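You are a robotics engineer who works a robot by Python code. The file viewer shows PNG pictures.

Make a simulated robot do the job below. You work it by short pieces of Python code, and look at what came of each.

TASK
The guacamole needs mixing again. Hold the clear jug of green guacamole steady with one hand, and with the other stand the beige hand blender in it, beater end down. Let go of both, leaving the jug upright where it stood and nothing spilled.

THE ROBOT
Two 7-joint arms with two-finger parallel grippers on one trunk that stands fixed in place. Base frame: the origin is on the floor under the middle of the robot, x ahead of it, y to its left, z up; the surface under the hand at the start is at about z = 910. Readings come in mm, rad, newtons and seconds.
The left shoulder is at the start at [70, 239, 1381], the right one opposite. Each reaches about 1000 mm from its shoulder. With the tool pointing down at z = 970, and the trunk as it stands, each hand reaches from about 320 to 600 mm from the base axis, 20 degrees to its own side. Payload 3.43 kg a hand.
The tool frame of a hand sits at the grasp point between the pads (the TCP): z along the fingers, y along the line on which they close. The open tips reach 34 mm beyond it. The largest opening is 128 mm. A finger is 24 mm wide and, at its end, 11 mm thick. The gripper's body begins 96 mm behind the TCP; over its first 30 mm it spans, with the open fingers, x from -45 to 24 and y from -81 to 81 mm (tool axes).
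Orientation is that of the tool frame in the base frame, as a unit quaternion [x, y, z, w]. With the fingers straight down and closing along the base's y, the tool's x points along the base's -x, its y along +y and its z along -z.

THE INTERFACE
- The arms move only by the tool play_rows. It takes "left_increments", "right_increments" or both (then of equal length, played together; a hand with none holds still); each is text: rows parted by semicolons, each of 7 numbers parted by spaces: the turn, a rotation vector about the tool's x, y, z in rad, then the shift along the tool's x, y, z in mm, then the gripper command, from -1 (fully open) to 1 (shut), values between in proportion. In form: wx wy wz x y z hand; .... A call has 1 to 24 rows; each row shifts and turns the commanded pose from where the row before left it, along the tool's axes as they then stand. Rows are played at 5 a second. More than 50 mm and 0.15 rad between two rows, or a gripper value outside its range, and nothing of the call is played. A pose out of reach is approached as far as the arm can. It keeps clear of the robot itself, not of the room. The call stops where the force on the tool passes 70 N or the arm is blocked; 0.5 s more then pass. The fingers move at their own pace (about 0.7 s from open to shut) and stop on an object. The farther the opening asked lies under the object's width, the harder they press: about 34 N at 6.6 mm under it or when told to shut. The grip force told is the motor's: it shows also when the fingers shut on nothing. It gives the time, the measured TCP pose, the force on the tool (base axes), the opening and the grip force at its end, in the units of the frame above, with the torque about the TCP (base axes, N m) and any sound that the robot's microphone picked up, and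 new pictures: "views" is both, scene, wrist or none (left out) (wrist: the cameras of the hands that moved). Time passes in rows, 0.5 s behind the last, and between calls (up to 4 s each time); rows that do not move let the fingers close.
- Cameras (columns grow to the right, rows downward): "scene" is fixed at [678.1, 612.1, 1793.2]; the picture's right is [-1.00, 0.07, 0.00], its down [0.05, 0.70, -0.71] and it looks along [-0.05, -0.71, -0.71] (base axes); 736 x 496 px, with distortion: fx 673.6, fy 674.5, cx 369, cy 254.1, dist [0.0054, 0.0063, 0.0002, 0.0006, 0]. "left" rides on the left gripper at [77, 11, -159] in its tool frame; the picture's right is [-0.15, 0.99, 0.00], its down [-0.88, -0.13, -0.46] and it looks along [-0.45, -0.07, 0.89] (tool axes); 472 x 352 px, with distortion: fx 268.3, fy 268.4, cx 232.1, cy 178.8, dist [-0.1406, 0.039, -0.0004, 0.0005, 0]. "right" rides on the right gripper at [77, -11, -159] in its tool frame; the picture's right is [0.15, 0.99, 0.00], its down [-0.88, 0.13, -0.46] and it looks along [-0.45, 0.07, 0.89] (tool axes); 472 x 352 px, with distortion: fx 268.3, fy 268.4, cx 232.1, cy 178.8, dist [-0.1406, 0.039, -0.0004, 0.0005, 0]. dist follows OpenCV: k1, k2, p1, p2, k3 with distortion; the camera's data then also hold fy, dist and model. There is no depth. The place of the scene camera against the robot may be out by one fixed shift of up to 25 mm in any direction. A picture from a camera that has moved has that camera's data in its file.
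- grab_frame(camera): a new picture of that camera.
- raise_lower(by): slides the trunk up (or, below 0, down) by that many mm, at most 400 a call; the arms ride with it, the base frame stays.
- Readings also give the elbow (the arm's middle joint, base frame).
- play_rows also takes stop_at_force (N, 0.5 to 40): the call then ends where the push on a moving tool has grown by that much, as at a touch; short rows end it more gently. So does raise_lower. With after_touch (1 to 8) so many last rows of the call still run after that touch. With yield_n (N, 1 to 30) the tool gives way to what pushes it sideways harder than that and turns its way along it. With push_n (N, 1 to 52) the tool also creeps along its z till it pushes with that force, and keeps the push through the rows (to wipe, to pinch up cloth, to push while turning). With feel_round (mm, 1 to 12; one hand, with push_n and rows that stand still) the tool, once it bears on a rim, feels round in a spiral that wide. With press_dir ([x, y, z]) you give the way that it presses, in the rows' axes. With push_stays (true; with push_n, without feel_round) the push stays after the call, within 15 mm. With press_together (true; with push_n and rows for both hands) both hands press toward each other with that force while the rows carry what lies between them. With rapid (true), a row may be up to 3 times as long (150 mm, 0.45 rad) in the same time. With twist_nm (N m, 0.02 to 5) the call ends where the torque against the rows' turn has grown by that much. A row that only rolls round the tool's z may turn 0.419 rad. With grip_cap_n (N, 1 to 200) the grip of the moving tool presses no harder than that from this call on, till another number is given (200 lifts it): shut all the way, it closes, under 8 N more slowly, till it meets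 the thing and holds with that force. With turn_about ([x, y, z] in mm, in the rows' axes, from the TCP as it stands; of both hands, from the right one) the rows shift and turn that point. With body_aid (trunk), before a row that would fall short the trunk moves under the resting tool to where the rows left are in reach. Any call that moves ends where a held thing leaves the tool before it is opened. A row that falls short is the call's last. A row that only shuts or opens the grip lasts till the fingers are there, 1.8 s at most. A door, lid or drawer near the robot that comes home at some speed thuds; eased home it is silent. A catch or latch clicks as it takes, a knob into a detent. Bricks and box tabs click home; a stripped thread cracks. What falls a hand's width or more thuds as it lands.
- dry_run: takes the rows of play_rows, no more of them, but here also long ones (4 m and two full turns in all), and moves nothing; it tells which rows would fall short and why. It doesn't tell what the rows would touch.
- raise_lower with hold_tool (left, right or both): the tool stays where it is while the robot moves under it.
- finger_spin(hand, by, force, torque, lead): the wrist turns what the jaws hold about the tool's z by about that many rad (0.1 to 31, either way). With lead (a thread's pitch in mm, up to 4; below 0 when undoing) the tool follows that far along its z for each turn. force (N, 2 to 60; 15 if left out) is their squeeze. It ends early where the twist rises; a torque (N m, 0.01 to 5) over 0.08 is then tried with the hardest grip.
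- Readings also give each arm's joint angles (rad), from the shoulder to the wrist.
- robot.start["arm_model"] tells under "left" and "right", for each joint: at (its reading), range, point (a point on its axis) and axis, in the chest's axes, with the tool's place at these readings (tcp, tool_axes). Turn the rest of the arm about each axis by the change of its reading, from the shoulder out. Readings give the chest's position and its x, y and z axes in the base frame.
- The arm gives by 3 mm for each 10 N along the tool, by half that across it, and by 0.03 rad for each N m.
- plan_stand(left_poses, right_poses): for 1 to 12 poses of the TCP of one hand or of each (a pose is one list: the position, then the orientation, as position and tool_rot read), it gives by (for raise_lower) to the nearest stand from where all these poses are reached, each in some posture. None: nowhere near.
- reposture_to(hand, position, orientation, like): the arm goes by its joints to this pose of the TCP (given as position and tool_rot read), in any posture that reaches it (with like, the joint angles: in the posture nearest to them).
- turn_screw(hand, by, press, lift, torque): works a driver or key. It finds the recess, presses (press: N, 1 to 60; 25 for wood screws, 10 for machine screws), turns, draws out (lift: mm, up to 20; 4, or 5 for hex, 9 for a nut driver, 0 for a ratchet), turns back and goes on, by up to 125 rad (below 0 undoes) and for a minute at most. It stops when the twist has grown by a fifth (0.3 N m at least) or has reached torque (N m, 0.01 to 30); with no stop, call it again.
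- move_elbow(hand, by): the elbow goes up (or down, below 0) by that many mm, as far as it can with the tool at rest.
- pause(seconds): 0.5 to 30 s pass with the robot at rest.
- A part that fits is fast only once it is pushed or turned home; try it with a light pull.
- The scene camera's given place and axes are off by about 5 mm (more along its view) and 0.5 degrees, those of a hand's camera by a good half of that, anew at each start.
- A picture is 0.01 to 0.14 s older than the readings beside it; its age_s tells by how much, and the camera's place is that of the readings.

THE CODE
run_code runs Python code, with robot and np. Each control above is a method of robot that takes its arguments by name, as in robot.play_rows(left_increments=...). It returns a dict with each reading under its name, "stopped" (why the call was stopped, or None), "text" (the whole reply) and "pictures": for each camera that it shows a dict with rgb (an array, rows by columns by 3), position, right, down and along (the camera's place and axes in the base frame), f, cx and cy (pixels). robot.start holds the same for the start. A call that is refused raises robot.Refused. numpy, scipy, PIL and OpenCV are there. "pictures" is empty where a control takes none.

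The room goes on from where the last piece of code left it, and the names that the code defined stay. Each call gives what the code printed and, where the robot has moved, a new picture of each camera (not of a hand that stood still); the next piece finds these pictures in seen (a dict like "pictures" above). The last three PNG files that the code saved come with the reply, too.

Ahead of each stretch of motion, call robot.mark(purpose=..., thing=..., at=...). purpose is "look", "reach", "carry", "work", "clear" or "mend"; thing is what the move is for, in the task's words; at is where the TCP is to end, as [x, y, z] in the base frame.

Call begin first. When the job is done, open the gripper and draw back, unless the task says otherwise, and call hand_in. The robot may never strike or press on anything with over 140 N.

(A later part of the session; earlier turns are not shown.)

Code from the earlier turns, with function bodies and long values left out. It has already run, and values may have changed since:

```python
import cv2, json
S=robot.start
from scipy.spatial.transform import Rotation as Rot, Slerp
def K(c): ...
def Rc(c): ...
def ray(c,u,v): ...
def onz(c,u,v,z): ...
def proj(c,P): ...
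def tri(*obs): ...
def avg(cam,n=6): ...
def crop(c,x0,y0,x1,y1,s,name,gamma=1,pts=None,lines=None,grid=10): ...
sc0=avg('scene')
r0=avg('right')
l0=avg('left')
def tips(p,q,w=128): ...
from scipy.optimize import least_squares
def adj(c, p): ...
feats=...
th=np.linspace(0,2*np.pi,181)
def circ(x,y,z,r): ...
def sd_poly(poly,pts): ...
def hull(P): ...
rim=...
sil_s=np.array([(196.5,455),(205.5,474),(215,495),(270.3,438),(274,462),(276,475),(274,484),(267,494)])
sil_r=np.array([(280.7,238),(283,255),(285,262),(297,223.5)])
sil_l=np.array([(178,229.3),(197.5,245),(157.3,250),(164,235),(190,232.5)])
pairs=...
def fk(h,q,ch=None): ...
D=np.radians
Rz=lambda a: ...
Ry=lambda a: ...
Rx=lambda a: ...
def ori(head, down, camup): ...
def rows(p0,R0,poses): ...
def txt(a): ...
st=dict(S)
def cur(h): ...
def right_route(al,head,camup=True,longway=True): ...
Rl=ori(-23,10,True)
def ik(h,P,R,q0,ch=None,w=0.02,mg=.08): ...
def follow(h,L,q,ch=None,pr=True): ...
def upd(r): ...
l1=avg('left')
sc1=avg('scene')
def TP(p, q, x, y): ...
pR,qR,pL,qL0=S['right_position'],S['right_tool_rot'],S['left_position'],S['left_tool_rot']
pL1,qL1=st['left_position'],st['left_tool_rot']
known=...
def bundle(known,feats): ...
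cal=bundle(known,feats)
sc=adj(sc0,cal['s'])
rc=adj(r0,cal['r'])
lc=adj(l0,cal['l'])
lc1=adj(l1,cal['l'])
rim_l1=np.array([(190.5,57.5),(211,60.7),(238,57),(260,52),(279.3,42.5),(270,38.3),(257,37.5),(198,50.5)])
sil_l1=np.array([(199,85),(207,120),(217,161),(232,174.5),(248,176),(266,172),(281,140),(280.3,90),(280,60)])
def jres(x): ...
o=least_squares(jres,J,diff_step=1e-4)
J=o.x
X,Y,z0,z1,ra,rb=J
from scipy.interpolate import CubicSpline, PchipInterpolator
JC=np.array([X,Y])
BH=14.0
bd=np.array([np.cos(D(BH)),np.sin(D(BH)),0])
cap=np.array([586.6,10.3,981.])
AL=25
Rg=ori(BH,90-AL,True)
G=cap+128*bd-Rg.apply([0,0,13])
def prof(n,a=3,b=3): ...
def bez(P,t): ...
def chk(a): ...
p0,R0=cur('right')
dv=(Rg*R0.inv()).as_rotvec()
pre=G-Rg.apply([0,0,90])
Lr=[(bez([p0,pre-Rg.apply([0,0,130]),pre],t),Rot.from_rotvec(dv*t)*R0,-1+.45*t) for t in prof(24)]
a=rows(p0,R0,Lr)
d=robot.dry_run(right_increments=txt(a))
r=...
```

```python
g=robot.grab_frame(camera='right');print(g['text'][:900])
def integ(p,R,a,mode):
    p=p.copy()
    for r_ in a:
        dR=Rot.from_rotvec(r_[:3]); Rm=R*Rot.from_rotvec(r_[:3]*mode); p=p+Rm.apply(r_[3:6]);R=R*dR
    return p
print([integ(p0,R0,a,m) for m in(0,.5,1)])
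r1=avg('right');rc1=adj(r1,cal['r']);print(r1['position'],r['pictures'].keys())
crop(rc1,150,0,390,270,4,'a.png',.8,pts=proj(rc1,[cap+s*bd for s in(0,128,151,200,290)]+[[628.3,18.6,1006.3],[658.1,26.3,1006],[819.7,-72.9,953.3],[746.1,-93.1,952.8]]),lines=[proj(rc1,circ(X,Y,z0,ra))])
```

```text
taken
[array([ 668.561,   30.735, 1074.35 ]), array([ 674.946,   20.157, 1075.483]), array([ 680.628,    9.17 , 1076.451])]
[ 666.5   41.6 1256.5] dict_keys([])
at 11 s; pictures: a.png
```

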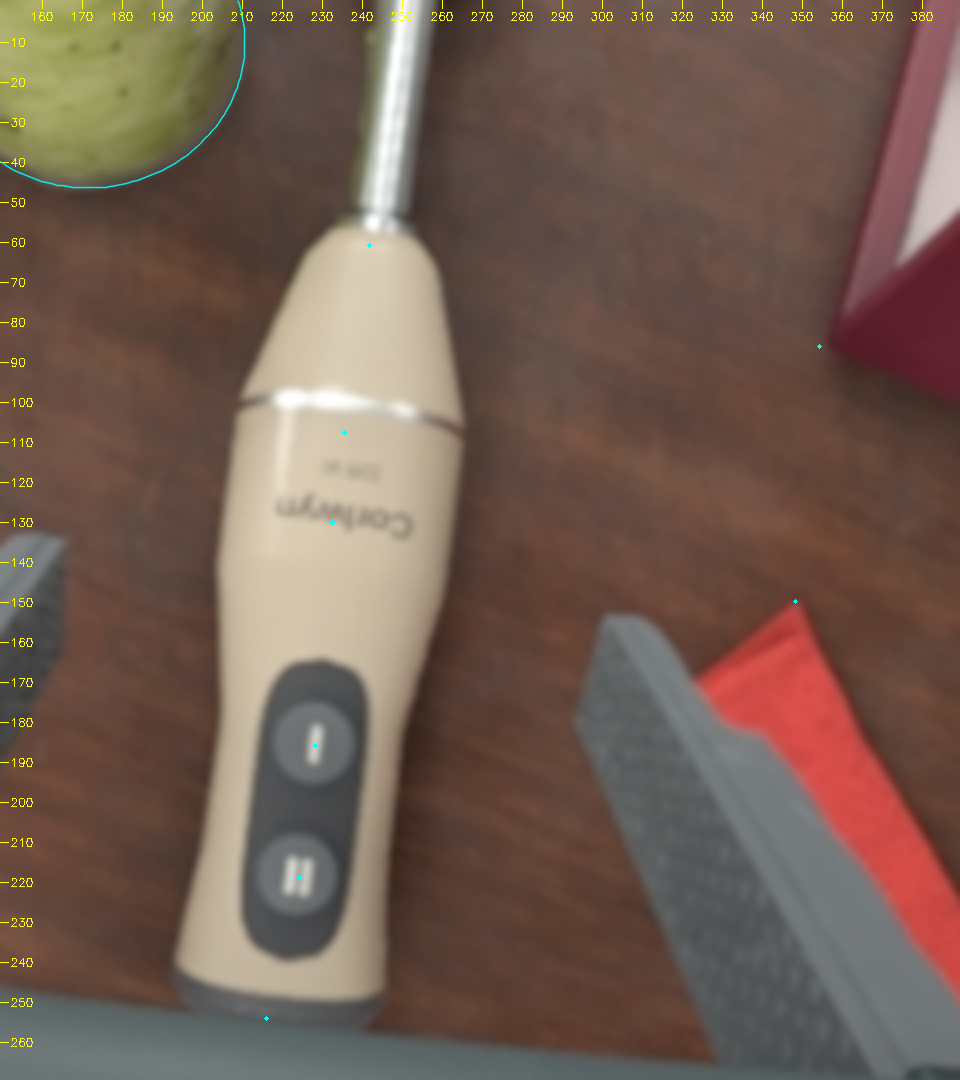

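```python
cap=cap+1.5*np.array([np.sin(D(BH)),-np.cos(D(BH)),0])+1.0*bd
G=cap+128*bd-Rg.apply([0,0,13])
def line(h,P,R,n,g0,g1=None,a=2,b=2,via=()):
    p0,R0=cur(h);dv=(R*R0.inv()).as_rotvec();g1=g0 if g1 is None else g1
    return rows(p0,R0,[(bez([p0,*via,P],t),Rot.from_rotvec(dv*t)*R0,g0+(g1-g0)*t) for t in prof(n,a,b)])
a=line('right',G,Rg,7,-.55,-.3);chk(a);print(G)
robot.mark(purpose='reach',thing='beige hand blender',at=[float(v) for v in G])
r=upd(robot.play_rows(right_increments=txt(a)))
```

```text
rows 7 max turn 0.001 max shift 18.8
[706.8    38.723 992.782]
time_s: 13.2
left_position: [663.2, 241.2, 1057.5]
left_tool_rot: [0.751, -0.152, 0.63, 0.127]
left_wrist_force: [-0.7, -0.3, 0.3]
left_moment: [-0.01, 0.01, 0.01]
left_grip_width: 128.2
left_grasp_force: 0.1
left_joint angles: [0.864, 1.023, -1.485, 1.993, 2.447, 0.642, 1.859]
left_elbow: [265.4, 586.8, 1218.2]
right_position: [706.2, 36.8, 991.7]
right_tool_rot: [0.969, 0.118, 0.214, -0.028]
right_wrist_force: [-0.5, 1.0, -0.1]
right_moment: [-0.05, 0.01, 0.01]
right_grip_width: 82.9
right_grasp_force: 0.0
right_joint angles: [1.635, 0.098, -2.171, 1.468, -1.95, 0.834, 1.389]
right_elbow: [499.5, -256.5, 1391.8]
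right joints allow a turn about the tool's z of: [2.443, -4.538]
trunk travel left (down, up): [-861.0, 79.0]
chest position: [6.6, 2.6, 1380.4]
chest axes: [[1.0, 0.0, -0.0042], [0.0, 1.0, -0.0017], [0.0042, 0.0017, 1.0]]
at 13 s; pictures: scene, right
```

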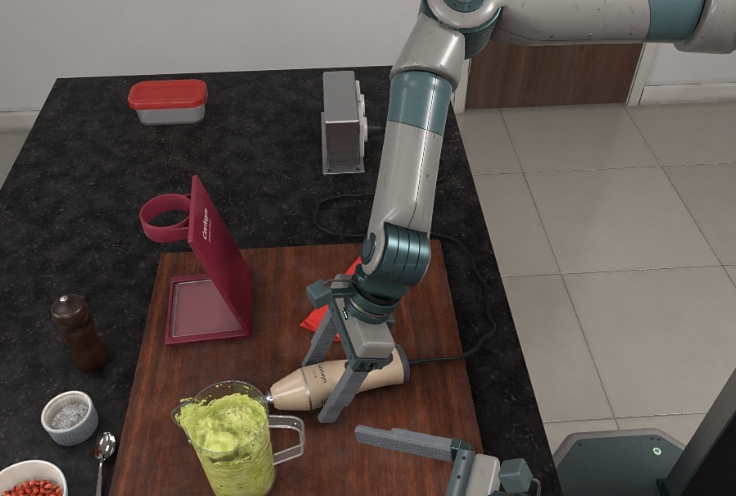

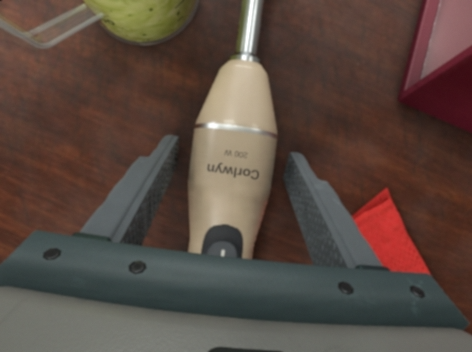

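```python
r=upd(robot.play_rows(right_increments='0 0 0 0 0 0 1'))
r2=avg('right',3);sc2=avg('scene',3);l2=avg('left',3);pose2=cur('right')
```

```text
time_s: 14.1
left_position: [663.2, 241.0, 1057.6]
left_tool_rot: [0.751, -0.152, 0.63, 0.127]
left_wrist_force: [-0.4, 0.4, -0.1]
left_mean force: [-0.38, 0.03, -0.12]
left_moment: [0.01, 0.01, -0.02]
left_grip_width: 128.2
left_grasp_force: 0.0
left_joint angles: [0.864, 1.023, -1.485, 1.993, 2.445, 0.642, 1.859]
left_elbow: [265.4, 586.8, 1218.2]
right_position: [706.3, 37.1, 991.5]
right_tool_rot: [0.969, 0.12, 0.212, -0.027]
right_wrist_force: [-0.7, 0.2, 0.8]
right_mean force: [-0.24, 0.37, 0.53]
right_moment: [-0.03, 0.03, -0.01]
right_grip_width: 57.0
right_grasp_force: 34.0
right_joint angles: [1.634, 0.096, -2.169, 1.463, -1.943, 0.836, 1.382]
right_elbow: [496.8, -252.5, 1390.0]
right joints allow a turn about the tool's z of: [2.443, -4.538]
trunk travel left (down, up): [-861.0, 79.0]
chest position: [6.4, 2.4, 1380.4]
chest axes: [[1.0, 0.0, -0.0041], [0.0, 1.0, -0.0016], [0.0041, 0.0016, 1.0]]
at 14 s; pictures: scene, right
```

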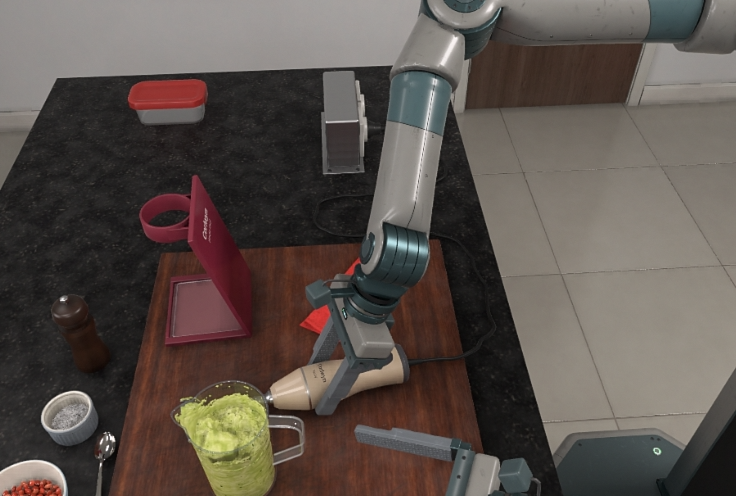

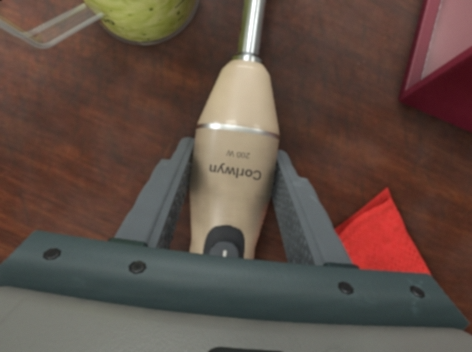

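```python
P=np.array([705,28,1052.])
a=line('right',P,cur('right')[1],6,1);chk(a)
robot.mark(purpose='carry',thing='beige hand blender',at=[float(JC[0]-9),float(JC[1]-8),1165.])
r=upd(robot.play_rows(right_increments=txt(a)))
l3=avg('left',3);crop(l3,172,0,472,220,4,'a.png',.8,grid=20)
```

```text
rows 6 max turn 0.0 max shift 15.3
time_s: 16.0
left_position: [663.8, 241.1, 1057.3]
left_tool_rot: [0.751, -0.153, 0.629, 0.128]
left_wrist_force: [0.6, 0.5, -0.6]
left_moment: [-0.01, 0.01, -0.01]
left_grip_width: 128.2
left_grasp_force: 0.0
left_joint angles: [0.86, 1.023, -1.484, 1.991, 2.442, 0.642, 1.861]
left_elbow: [261.8, 589.3, 1217.7]
right_position: [704.1, 28.9, 1051.7]
right_tool_rot: [0.969, 0.118, 0.213, -0.027]
right_wrist_force: [-0.4, 0.1, -8.6]
right_moment: [0.03, -0.1, 0.02]
right_grip_width: 57.0
right_grasp_force: 33.8
right_joint angles: [1.735, 0.141, -2.136, 1.552, -1.873, 0.88, 1.358]
right_elbow: [494.4, -274.8, 1435.8]
right joints allow a turn about the tool's z of: [1.745, -4.363]
trunk travel left (down, up): [-861.0, 79.0]
chest position: [6.2, 3.0, 1380.8]
chest axes: [[1.0, 0.0, -0.0051], [0.0, 1.0, -0.0015], [0.0051, 0.0015, 1.0]]
at 16 s; pictures: scene, right, a.png
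```

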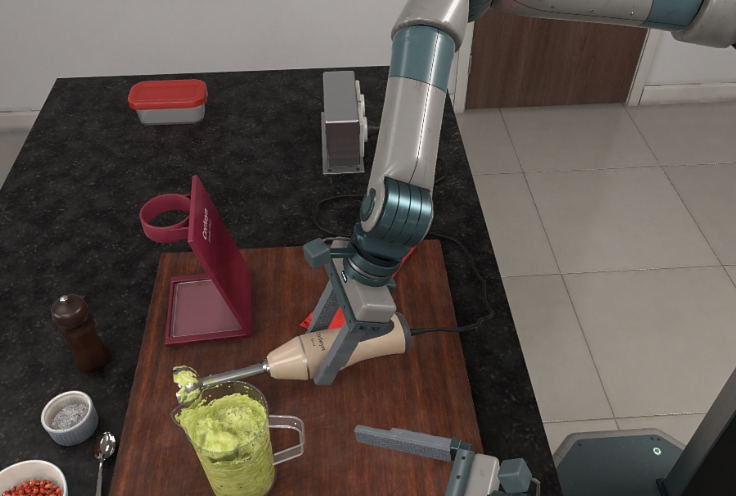

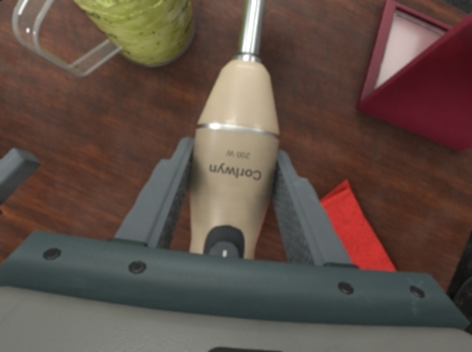

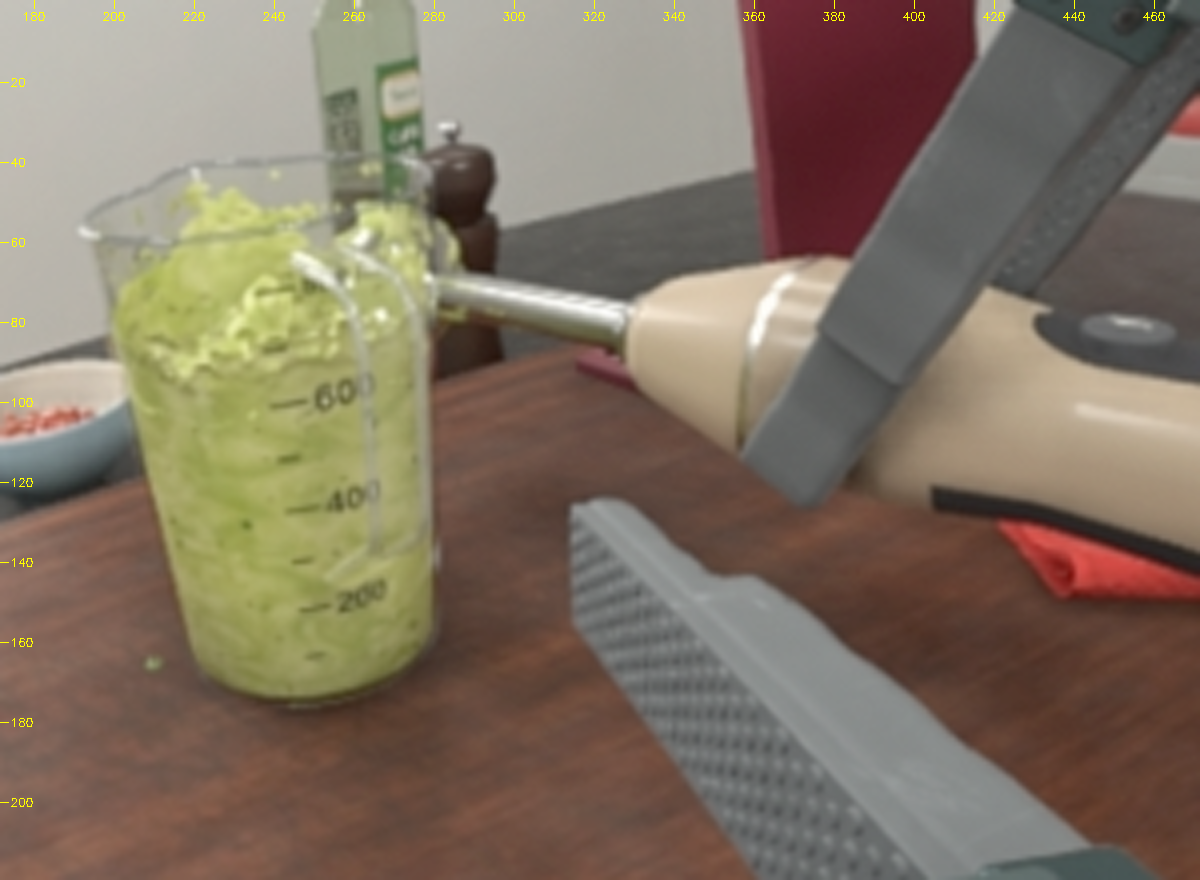

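```python
sc3=adj(avg('scene',4),cal['s']);lc3=adj(l3,cal['l']);pose3=cur('right')
crop(sc3,160,340,320,430,8,'a.png',.8)
print('neck',tri((sc3,268,365.7),(lc3,331,83.5)),'shaft end',tri((sc3,203,382),(lc3,279,71)))
p3,R3=pose3
Aoff=np.array([0,0,12.5]); u_t=Rg.inv().apply(bd); print(u_t,p3+R3.apply(Aoff+72*u_t),p3+R3.apply(Aoff+168*u_t))
def ringb(p,R,s,r_):
    e1=np.array([0,1.,0]);e2=np.cross(u_t,e1)
    return p+R.apply(Aoff+(s-128)*u_t+r_*(np.outer(np.cos(th),e1)+np.outer(np.sin(th),e2)))
crop(sc3,160,340,320,430,8,'b.png',.8,lines=[proj(sc3,ringb(p3,R3,s,r_)) for s,r_ in[(150,30.5),(200,13),(330,31)]])
HF=42
Rel=Rz(HF-BH-180)*Rz(BH)*Ry(90)*Rz(-BH); Rf=Rel*Rg; v=Rel.as_rotvec(); v=v*(1-2*np.pi/np.linalg.norm(v))
for t in np.linspace(0,1,11):
    Q=Rot.from_rotvec(v*t)*Rg; print(round(t,1),'bell',np.round(Q.apply(u_t)*202),'cord',np.round(-Q.apply(u_t)*200),'wrist',np.round(Q.apply([0,0,-253])))
```

```text
neck (array([ 781.155,   48.865, 1038.612]), [2.0, 2.0]) shaft end (array([ 864.656,   71.672, 1042.521]), [1.5, 1.5])
[ 0.906 -0.     0.423] [ 779.073   47.495 1040.114] [ 872.256   70.577 1039.793]
0.0 bell [196.  49.   0.] cord [-194.  -48.   -0.] wrist [-104.  -26.  229.]
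0.1 bell [178.  95.   6.] cord [-176.  -94.   -6.] wrist [-127.   -4.  219.]
0.2 bell [149. 136.  -0.] cord [-148. -135.    0.] wrist [-152.    9.  202.]
0.3 bell [113. 166. -18.] cord [-112. -165.   18.] wrist [-177.   11.  180.]
0.4 bell [ 74. 182. -46.] cord [ -74. -180.   46.] wrist [-199.    2.  156.]
0.5 bell [ 37. 182. -80.] cord [ -37. -180.   79.] wrist [-214.  -16.  133.]
0.6 bell [   6.  165. -116.] cord [  -6. -163.  115.] wrist [-222.  -42.  114.]
0.7 bell [ -14.  134. -150.] cord [  14. -133.  149.] wrist [-221.  -72.  100.]
0.8 bell [ -23.   93. -178.] cord [ 23. -92. 176.] wrist [-211. -103.   94.]
0.9 bell [ -18.   47. -196.] cord [ 18. -46. 194.] wrist [-193. -132.   97.]
1.0 bell [  -0.    0. -202.] cord [  0.  -0. 200.] wrist [-170. -153.  107.]
at 16 s; pictures: a.png, b.png
```

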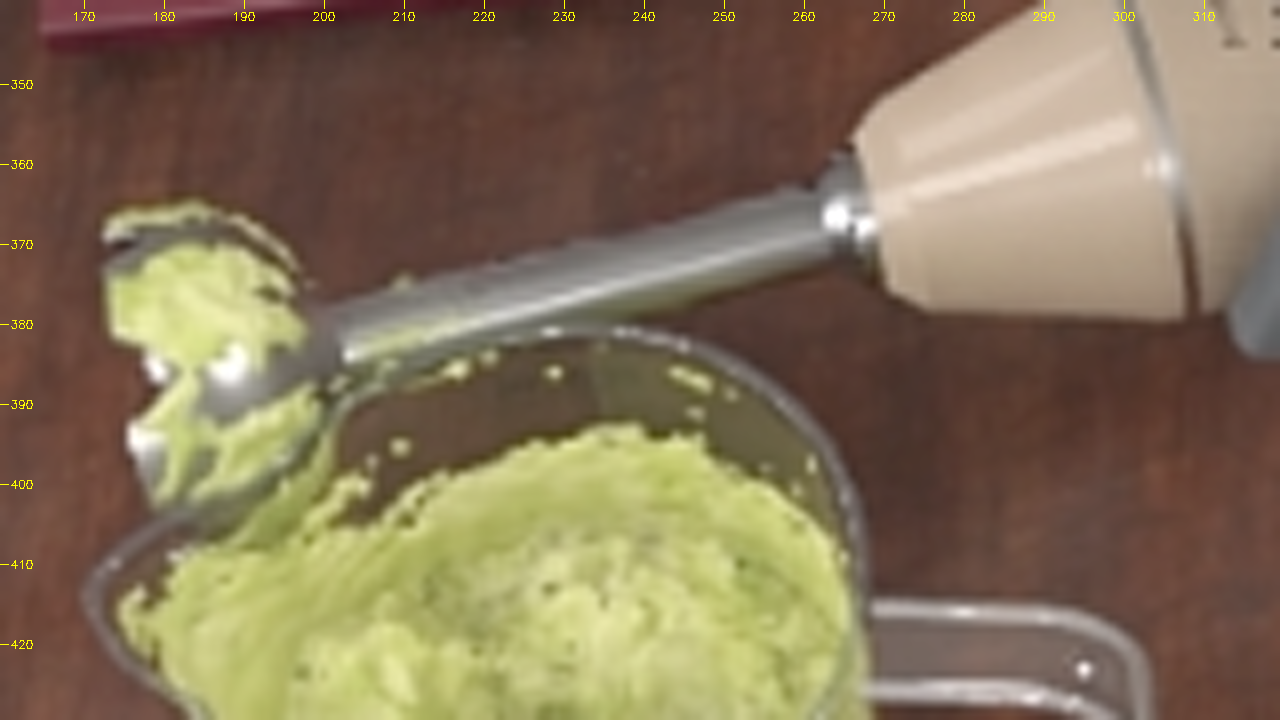

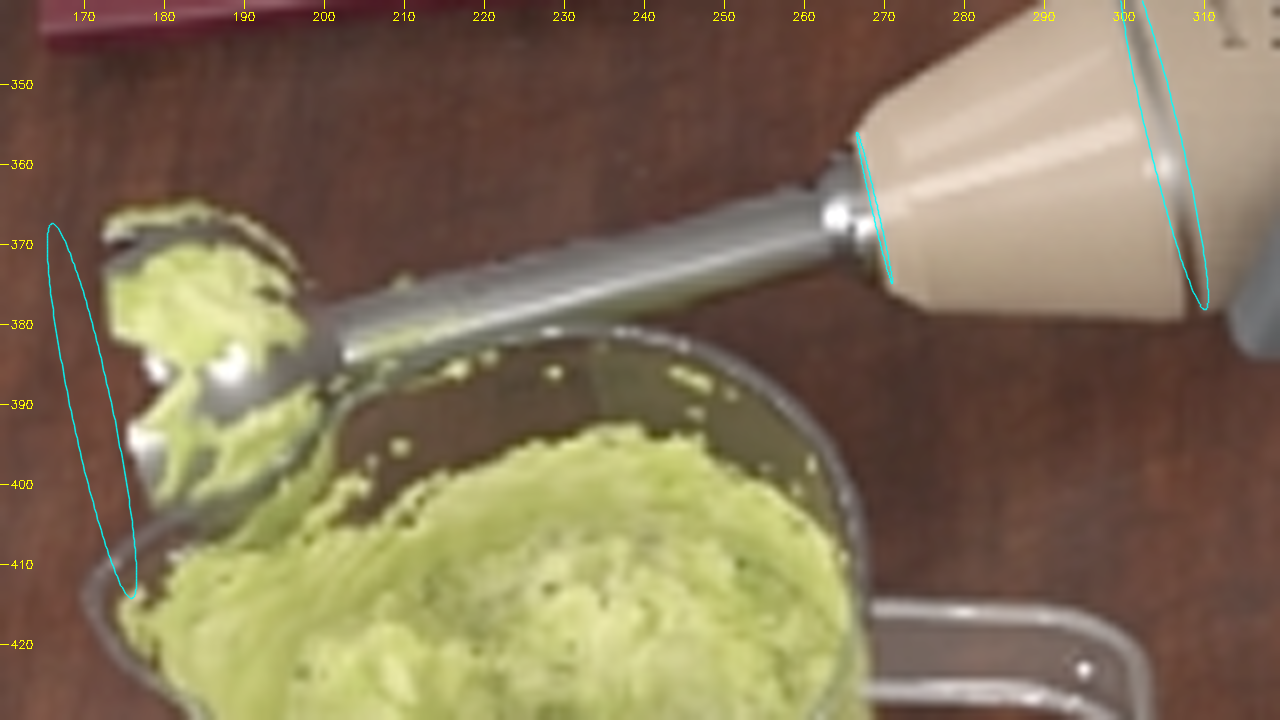

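```python
HF=36;LB=192
Rel=Rz(HF-BH-180)*Rz(BH)*Ry(90)*Rz(-BH); Rf=Rel*Rg; v=Rel.as_rotvec(); v=v*(1-2*np.pi/np.linalg.norm(v))
A0=p3+R3.apply(Aoff)
kk=[0,4,7.5,13,18.5,24,29,31.7]
kt=[0,.015,.1,.3,.5,.7,.89,1]
kA=[A0,[706,21,1120],[702,14,1180],[704,8,1238],[722,15,1288],[765,50,1324],[806,117,1326],[JC[0],JC[1],1314]]
fT=PchipInterpolator(kk,kt);fA=PchipInterpolator(kk,np.array(kA,float))
def swing(k):
    Q=Rot.from_rotvec(v*float(fT(k)))*Rg; return fA(k)-Q.apply(Aoff),Q,1
for k in np.linspace(0,31.7,17):
    P,Q,_=swing(k);B=ringb(P,Q,320,32);print(round(k,1),np.round(P),'bell',np.round(B.mean(0)),'low',round(B[:,2].min()),'near jug axis',round(np.linalg.norm(np.r_[B,ringb(P,Q,300,30)][:,:2]-JC,axis=1).min()))
Ls=[swing(k) for k in np.linspace(2,31.7,17)];H=Ls[-1][0]
Ls+=[(H-[0,0,d_],Rf,1) for d_ in(45,90,135,175)]+[(H-[0,0,170]-Rf.apply([0,0,d_]),Rf,1) for d_ in(80,160)]
print(robot.dry_run(right_increments=txt(rows(*cur('right'),Ls)))['text'])
GL=np.r_[JC,1022]-Rl.apply([0,0,15])
aR=rows(*cur('right'),[swing(18.5*t) for t in prof(22,2,2)]);chk(aR)
aL=line('left',GL,Rl,12,-1,via=[GL-Rl.apply([0,0,110]),GL-Rl.apply([0,0,60])]);aL=np.r_[np.tile([0,0,0,0,0,0,-1.],(10,1)),aL];chk(aL)
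print(robot.dry_run(right_increments=txt(aR),left_increments=txt(aL))['text'],GL)
```

```text
0.0 [ 704.   29. 1052.] bell [ 896.   76. 1040.] low 1008 near jug axis 75
2.0 [ 703.   24. 1093.] bell [ 894.   74. 1082.] low 1050 near jug axis 76
4.0 [ 701.   20. 1131.] bell [ 891.   74. 1121.] low 1089 near jug axis 74
5.9 [ 698.   16. 1167.] bell [ 882.   87. 1159.] low 1127 near jug axis 59
7.9 [ 696.   13. 1196.] bell [ 869.  108. 1188.] low 1156 near jug axis 36
9.9 [ 695.   11. 1218.] bell [ 851.  132. 1206.] low 1174 near jug axis 13
11.9 [ 695.    9. 1237.] bell [ 829.  153. 1213.] low 1181 near jug axis 2
13.9 [ 696.    9. 1255.] bell [ 805.  169. 1216.] low 1184 near jug axis 0
15.8 [ 701.   11. 1273.] bell [ 785.  180. 1215.] low 1184 near jug axis 11
17.8 [ 709.   14. 1290.] bell [ 768.  184. 1210.] low 1180 near jug axis 27
19.8 [ 719.   19. 1305.] bell [ 757.  183. 1202.] low 1174 near jug axis 36
21.8 [ 735.   30. 1321.] bell [ 754.  181. 1194.] low 1169 near jug axis 36
23.8 [ 752.   46. 1329.] bell [ 757.  176. 1181.] low 1160 near jug axis 32
25.8 [ 769.   66. 1330.] bell [ 765.  171. 1163.] low 1146 near jug axis 22
27.7 [ 787.   94. 1331.] bell [ 780.  169. 1148.] low 1136 near jug axis 7
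29.7 [ 800.  121. 1330.] bell [ 797.  163. 1137.] low 1130 near jug axis 10
31.7 [ 809.  149. 1319.] bell [ 818.  156. 1122.] low 1122 near jug axis 30
every row is in reach
rows 22 max turn 0.122 max shift 19.0
rows 22 max turn 0.0 max shift 17.2
every row is in reach [ 804.885  161.826 1024.605]
at 16 s; pictures: scene
```

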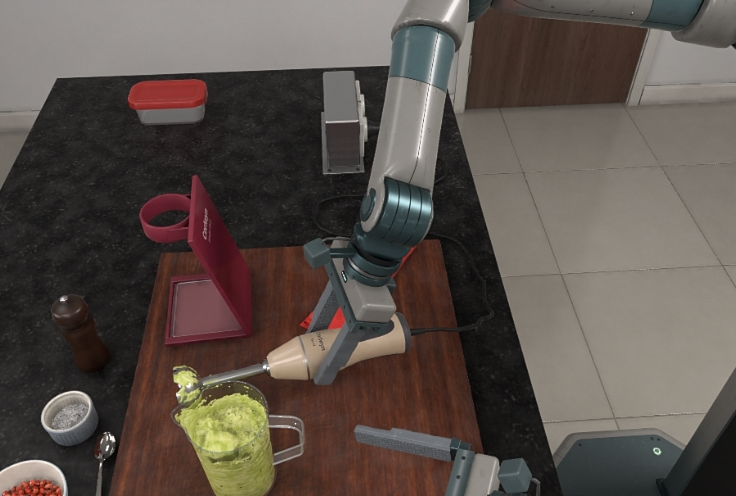

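```python
robot.mark(purpose='carry',thing='beige hand blender',at=[float(x) for x in H])
r=upd(robot.play_rows(right_increments=txt(aR),left_increments=txt(aL)))
```

```text
time_s: 21.4
left_position: [805.0, 160.7, 1022.6]
left_tool_rot: [0.75, -0.153, 0.63, 0.129]
left_wrist_force: [0.1, -0.5, 0.0]
left_moment: [0.03, -0.01, 0.0]
left_grip_width: 128.2
left_grasp_force: 0.0
left_joint angles: [0.96, 0.668, -1.464, 1.517, 2.477, 0.496, 1.878]
left_elbow: [366.6, 481.8, 1178.7]
right_position: [712.5, 14.8, 1295.2]
right_tool_rot: [0.539, 0.699, 0.292, 0.368]
right_wrist_force: [0.0, -0.1, -9.2]
right_moment: [0.13, 0.11, -0.02]
right_grip_width: 57.0
right_grasp_force: 34.0
right_joint angles: [2.19, 0.113, -2.206, 1.887, -2.196, 1.093, 0.227]
right_elbow: [427.6, -261.6, 1612.5]
left joints allow a turn about the tool's z of: [5.585, -1.745]
right joints allow a turn about the tool's z of: [3.665, -3.491]
trunk travel left (down, up): [-861.0, 79.0]
chest position: [6.9, 1.0, 1380.8]
chest axes: [[1.0, -0.0001, -0.0054], [0.0, 1.0, -0.001], [0.0054, 0.001, 1.0]]
at 22 s; pictures: scene, right, left
```

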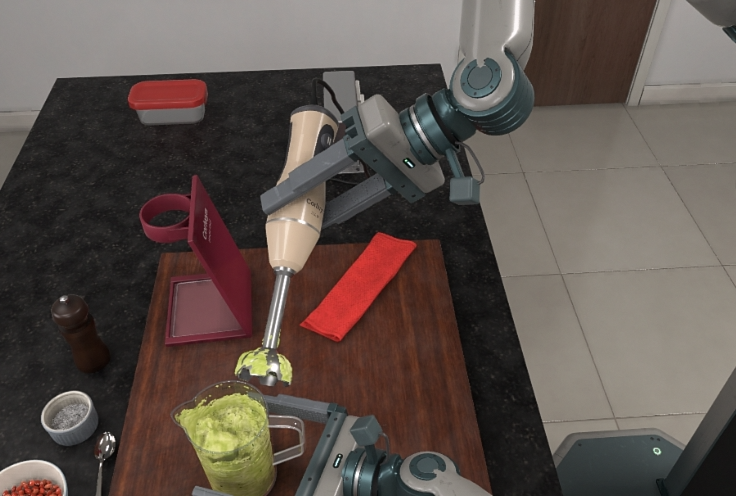

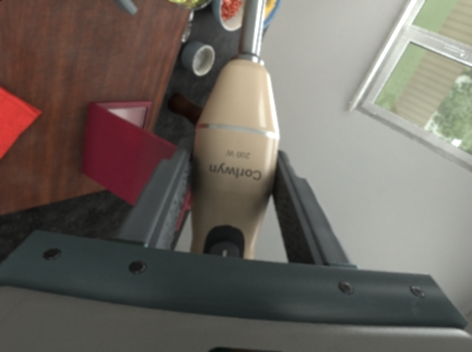

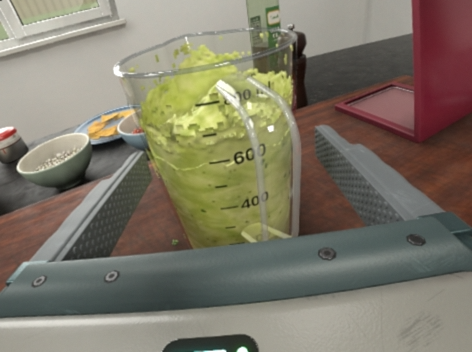

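```python
sc4=adj(avg('scene',6),cal['s']);l4=avg('left',4);lc4=adj(l4,cal['l']);pose4=cur('right')
crop(sc4,280,60,520,280,5,'a.png',.5,grid=20)
crop(lc4,95,10,335,260,4,'b.png',.8,lines=[proj(lc4,circ(X,Y,z1,rb)),proj(lc4,circ(X,Y,1020,46))],grid=20)
crop(sc4,200,180,360,400,5,'c.png',.8,lines=[proj(sc4,ringb(*pose4,s,r_)) for s,r_ in[(151,30.5),(200,13),(320,31)]],grid=20)
```

```text
at 22 s; pictures: a.png, b.png, c.png
```

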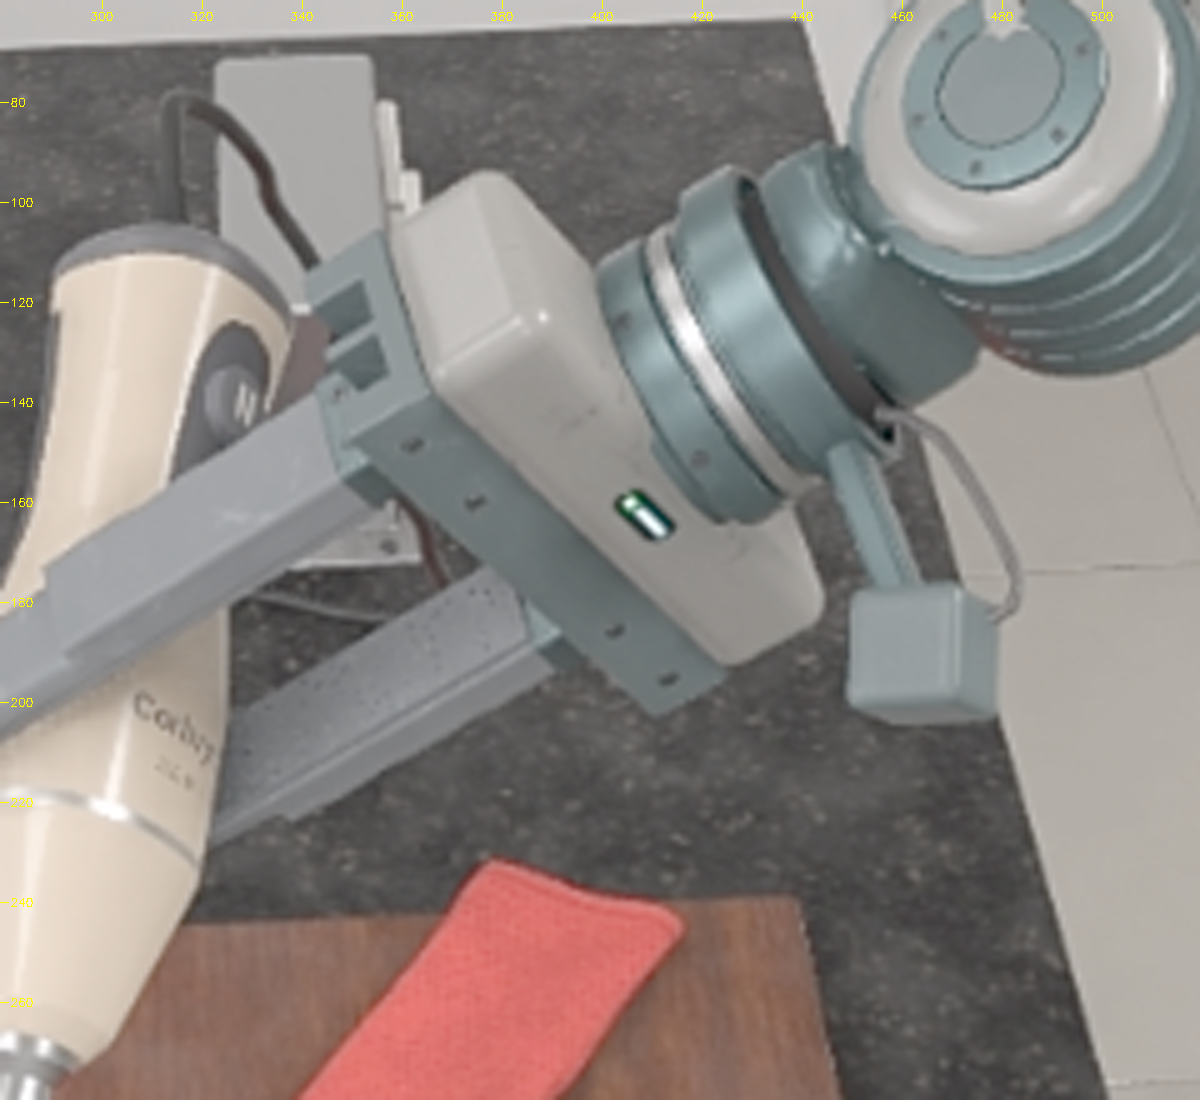

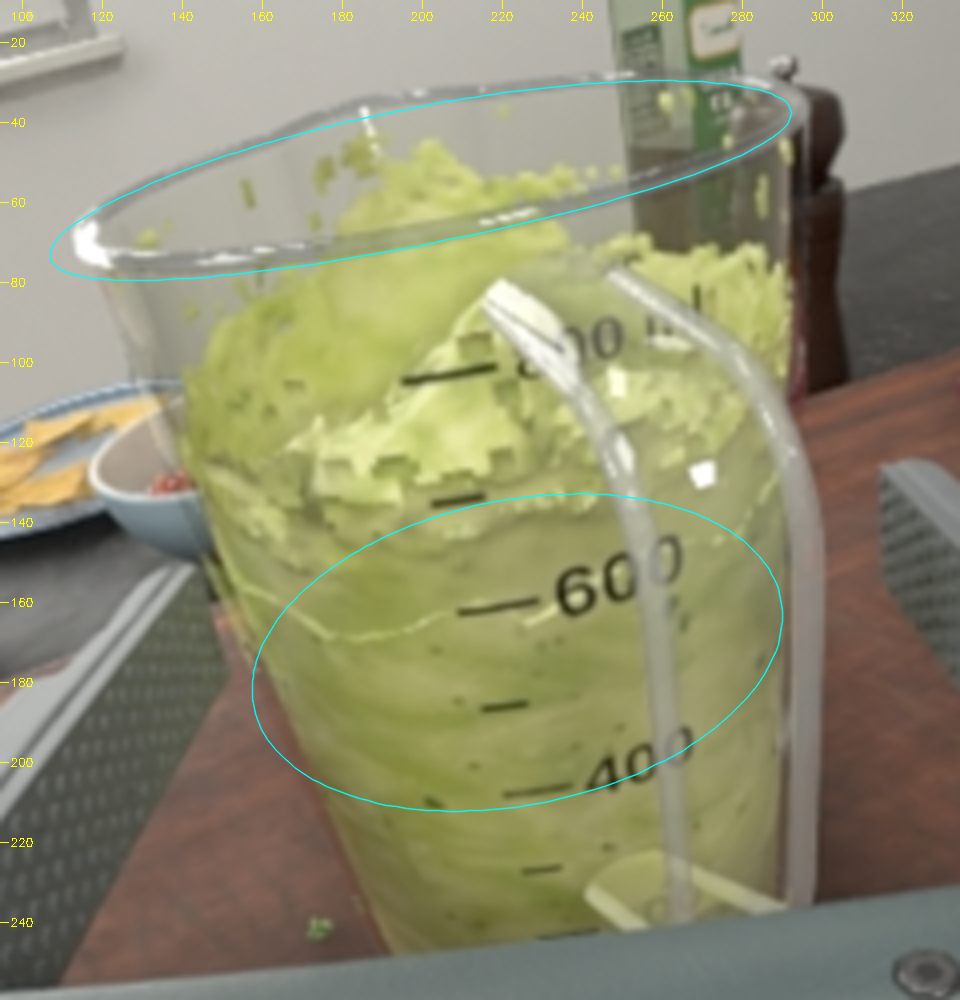

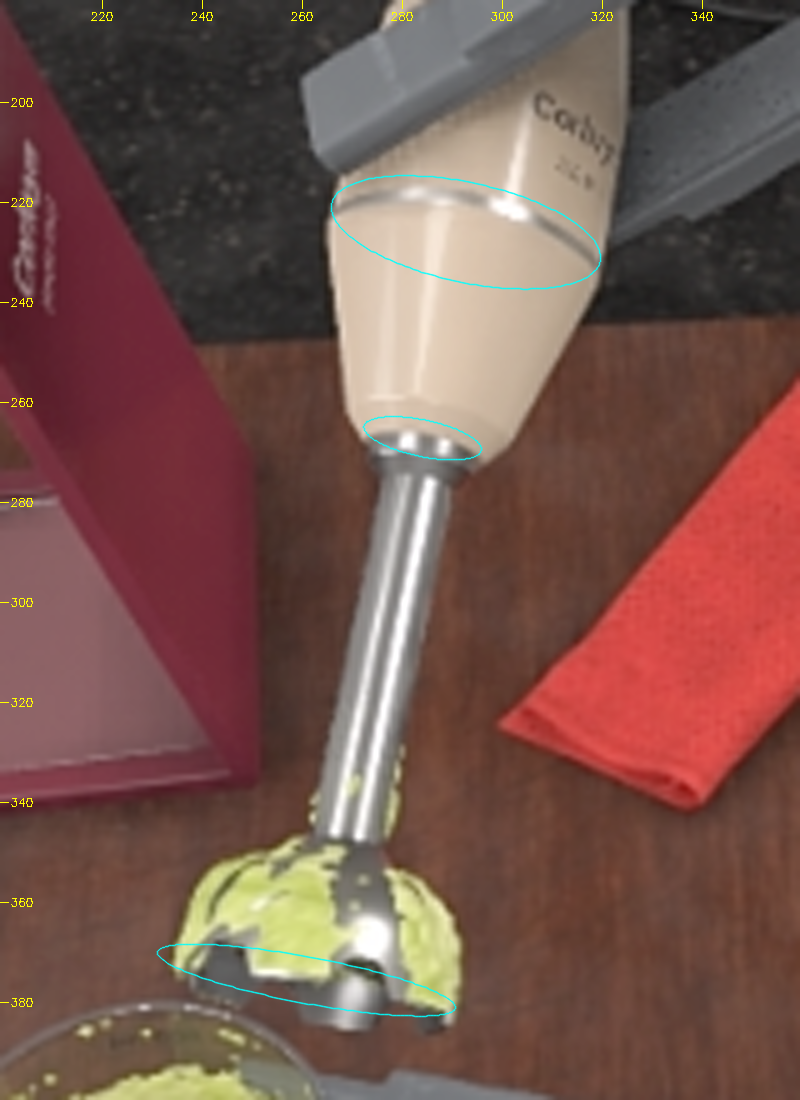

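```python
robot.mark(purpose='reach',thing='clear jug of green guacamole',at=[804.5,159.5,1022.6])
r=upd(robot.play_rows(left_increments='0 0 0 0 1 0 -0.78; 0 0 0 0 0.5 0 -0.58; 0 0 0 0 0 0 -0.45; 0 0 0 0 0 0 -0.35; 0 0 0 0 0 0 -0.35'))
```

```text
time_s: 23.0
left_position: [804.8, 161.6, 1023.6]
left_tool_rot: [0.752, -0.151, 0.629, 0.128]
left_wrist_force: [1.3, 1.6, 0.6]
left_mean force: [0.85, 1.43, 0.0]
left_moment: [0.05, 0.08, 0.02]
left_grip_width: 93.5
left_grasp_force: 33.7
left_joint angles: [0.963, 0.67, -1.468, 1.522, 2.485, 0.503, 1.873]
left_elbow: [364.4, 477.5, 1179.6]
right_position: [711.5, 13.8, 1294.9]
right_tool_rot: [0.539, 0.699, 0.292, 0.368]
right_wrist_force: [-0.8, 1.0, -8.8]
right_mean force: [-0.01, -0.39, -8.64]
right_moment: [0.16, 0.06, 0.0]
right_grip_width: 57.0
right_grasp_force: 34.1
right_joint angles: [2.192, 0.115, -2.206, 1.89, -2.194, 1.094, 0.227]
right_elbow: [431.5, -261.9, 1613.7]
left joints allow a turn about the tool's z of: [5.585, -1.745]
trunk travel left (down, up): [-861.0, 79.0]
chest position: [7.1, 1.4, 1380.8]
chest axes: [[1.0, 0.0001, -0.0055], [-0.0001, 1.0, -0.0013], [0.0055, 0.0013, 1.0]]
at 23 s; pictures: scene, left
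```

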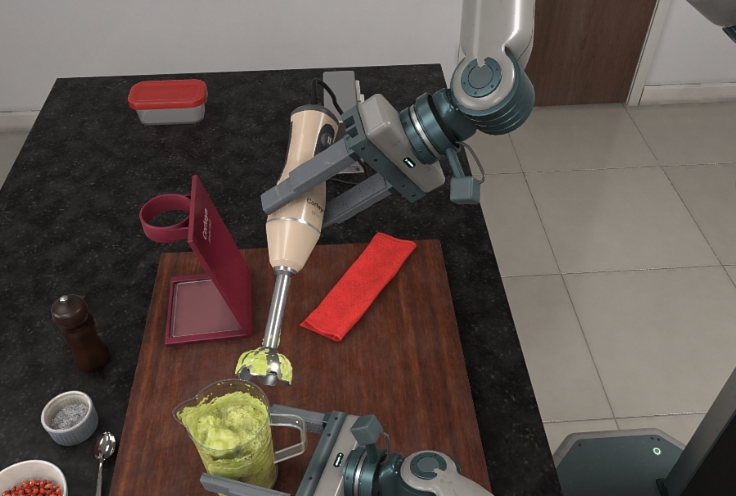

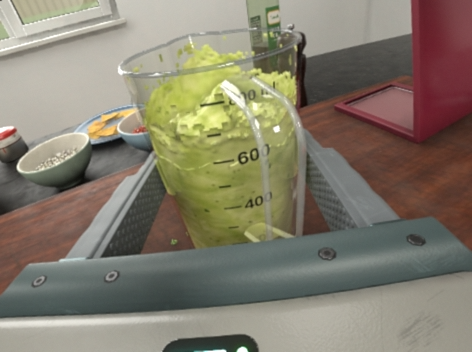

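```python
sc5=adj(avg('scene',6),cal['s']);l5=avg('left',4);lc5=adj(l5,cal['l'])
def shift(c0,c1,x0,y0,x1,y1,m=9):
    t=c0['rgb'][y0:y1,x0:x1].astype(np.float32);I=cv2.copyMakeBorder(c1['rgb'],m,m,m,m,cv2.BORDER_REPLICATE)[y0:y1+2*m,x0:x1+2*m].astype(np.float32)
    M=cv2.matchTemplate(I,t,cv2.TM_CCOEFF_NORMED);M2=cv2.resize(M,None,fx=10,fy=10,interpolation=cv2.INTER_CUBIC);j,i=np.unravel_index(M2.argmax(),M2.shape);return np.array([(i-4.5)/10-m,(j-4.5)/10-m,M.max()])
print('scene top',shift(sc0,sc5,170,398,260,450),'low',shift(sc0,sc5,245,462,279,484))
print('left top',shift(l4,l5,110,40,240,110),'low',shift(l4,l5,215,190,255,232),'bg',shift(l4,l5,335,85,440,145),shift(l4,l5,15,130,90,190))
crop(sc5,155,360,325,496,7,'a.png',.8,lines=[proj(sc5,circ(X,Y,z1,rb)),proj(sc5,circ(X,Y,z0,ra))])
```

```text
scene top [ 1.55  -1.85   0.917] low [ 1.55  -1.85   0.832]
left top [ 4.45  -0.15   0.942] low [ 3.55  -0.05   0.951] bg [-0.65   0.25   0.966] [ 0.05  -0.55   0.989]
at 23 s; pictures: a.png
```

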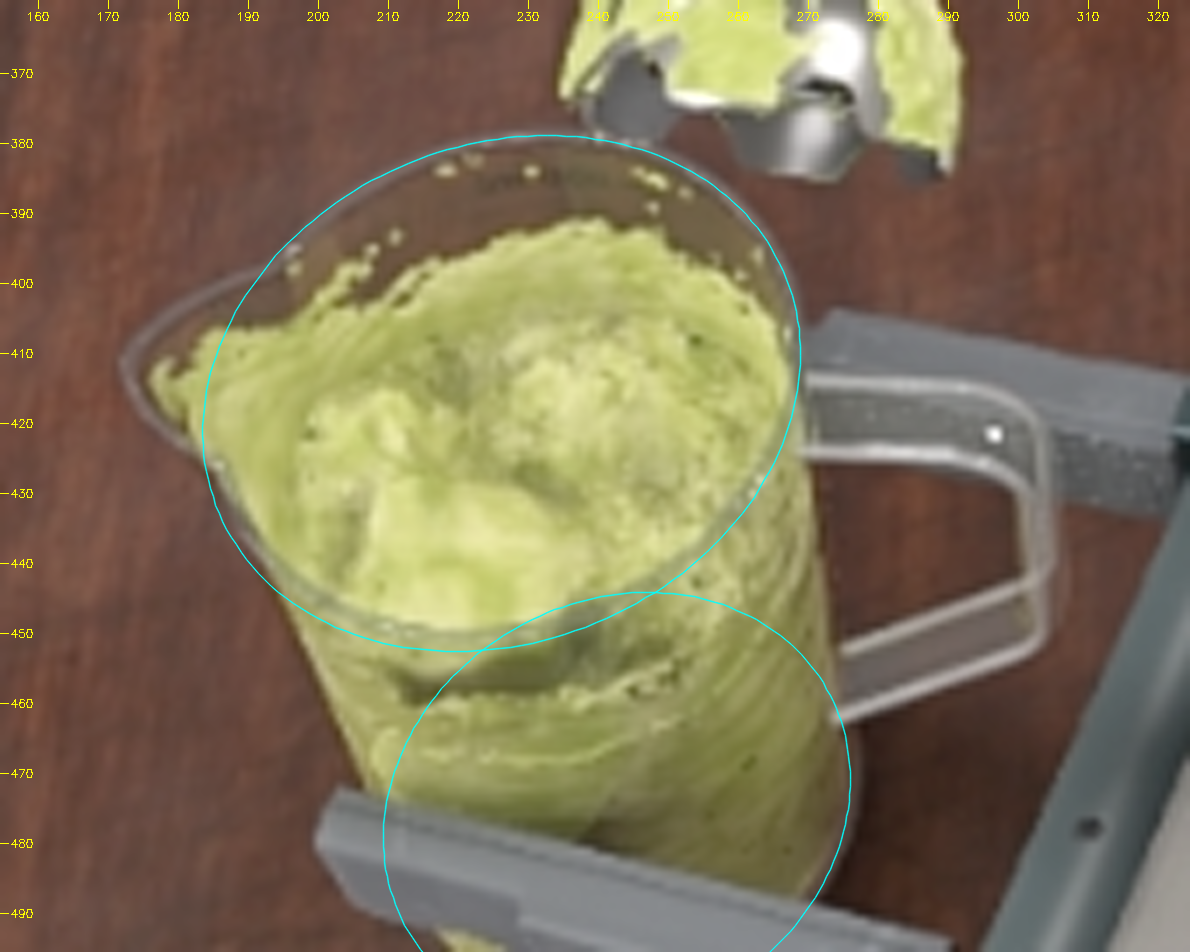

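```python
JC=np.array([817.7,154.7]);LB=194
kA[-1]=[JC[0],JC[1],1309];kA[-2]=[806,119,1327];fA=PchipInterpolator(kk,np.array(kA,float))
Ls=[swing(18.5+(31.7-18.5)*t) for t in prof(19,2,4)];H=Ls[-1][0]
print([round(ringb(P,Q,322,32)[:,2].min()) for P,Q,_ in Ls])
aR=rows(*cur('right'),Ls);chk(aR)
d=robot.dry_run(right_increments=txt(rows(*cur('right'),Ls+[(H-[0,0,d_],Rf,1) for d_ in(45,90,135,170)])));print(d['text'])
if d['text'].startswith('every'):
    robot.mark(purpose='carry',thing='beige hand blender',at=[float(x) for x in H])
    r=upd(robot.play_rows(right_increments=txt(aR)))
    sc6=adj(avg('scene',5),cal['s']);l6=avg('left',4);lc6=adj(l6,cal['l']);pose6=cur('right')
    crop(lc6,95,0,335,140,5,'a.png',.8,lines=[proj(lc6,circ(*JC,z1,rb)),proj(lc6,ringb(*pose6,322,30))],grid=20)
    crop(sc6,100,130,340,470,3,'b.png',.8,lines=[proj(sc6,ringb(*pose6,s,r_)) for s,r_ in[(10,28.5),(152,30.5),(322,30)]],grid=20)
```

```text
[1176, 1175, 1172, 1170, 1168, 1165, 1160, 1154, 1149, 1144, 1139, 1136, 1133, 1131, 1127, 1122, 1118, 1116, 1115]
rows 19 max turn 0.113 max shift 14.2
every row is in reach
time_s: 27.3
left_position: [804.6, 161.3, 1023.6]
left_tool_rot: [0.752, -0.151, 0.629, 0.127]
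left_wrist_force: [1.0, 0.6, 0.4]
left_moment: [0.04, 0.05, -0.06]
left_grip_width: 93.5
left_grasp_force: 33.6
left_joint angles: [0.963, 0.67, -1.47, 1.524, 2.487, 0.504, 1.871]
left_elbow: [364.4, 477.5, 1179.6]
right_position: [808.8, 149.8, 1313.7]
right_tool_rot: [-0.263, 0.802, 0.164, 0.51]
right_wrist_force: [0.5, 0.9, -8.6]
right_moment: [0.01, 0.1, -0.04]
right_grip_width: 57.0
right_grasp_force: 34.3
right_joint angles: [1.977, 0.098, -2.112, 1.456, -2.466, 0.469, -1.541]
right_elbow: [470.8, -251.4, 1535.1]
right joints allow a turn about the tool's z of: [6.109, -2.094]
trunk travel left (down, up): [-861.0, 79.0]
chest position: [7.8, 2.5, 1380.7]
chest axes: [[1.0, 0.0, -0.0059], [0.0, 1.0, -0.0014], [0.0059, 0.0014, 1.0]]
at 28 s; pictures: scene, right, a.png, b.png
```

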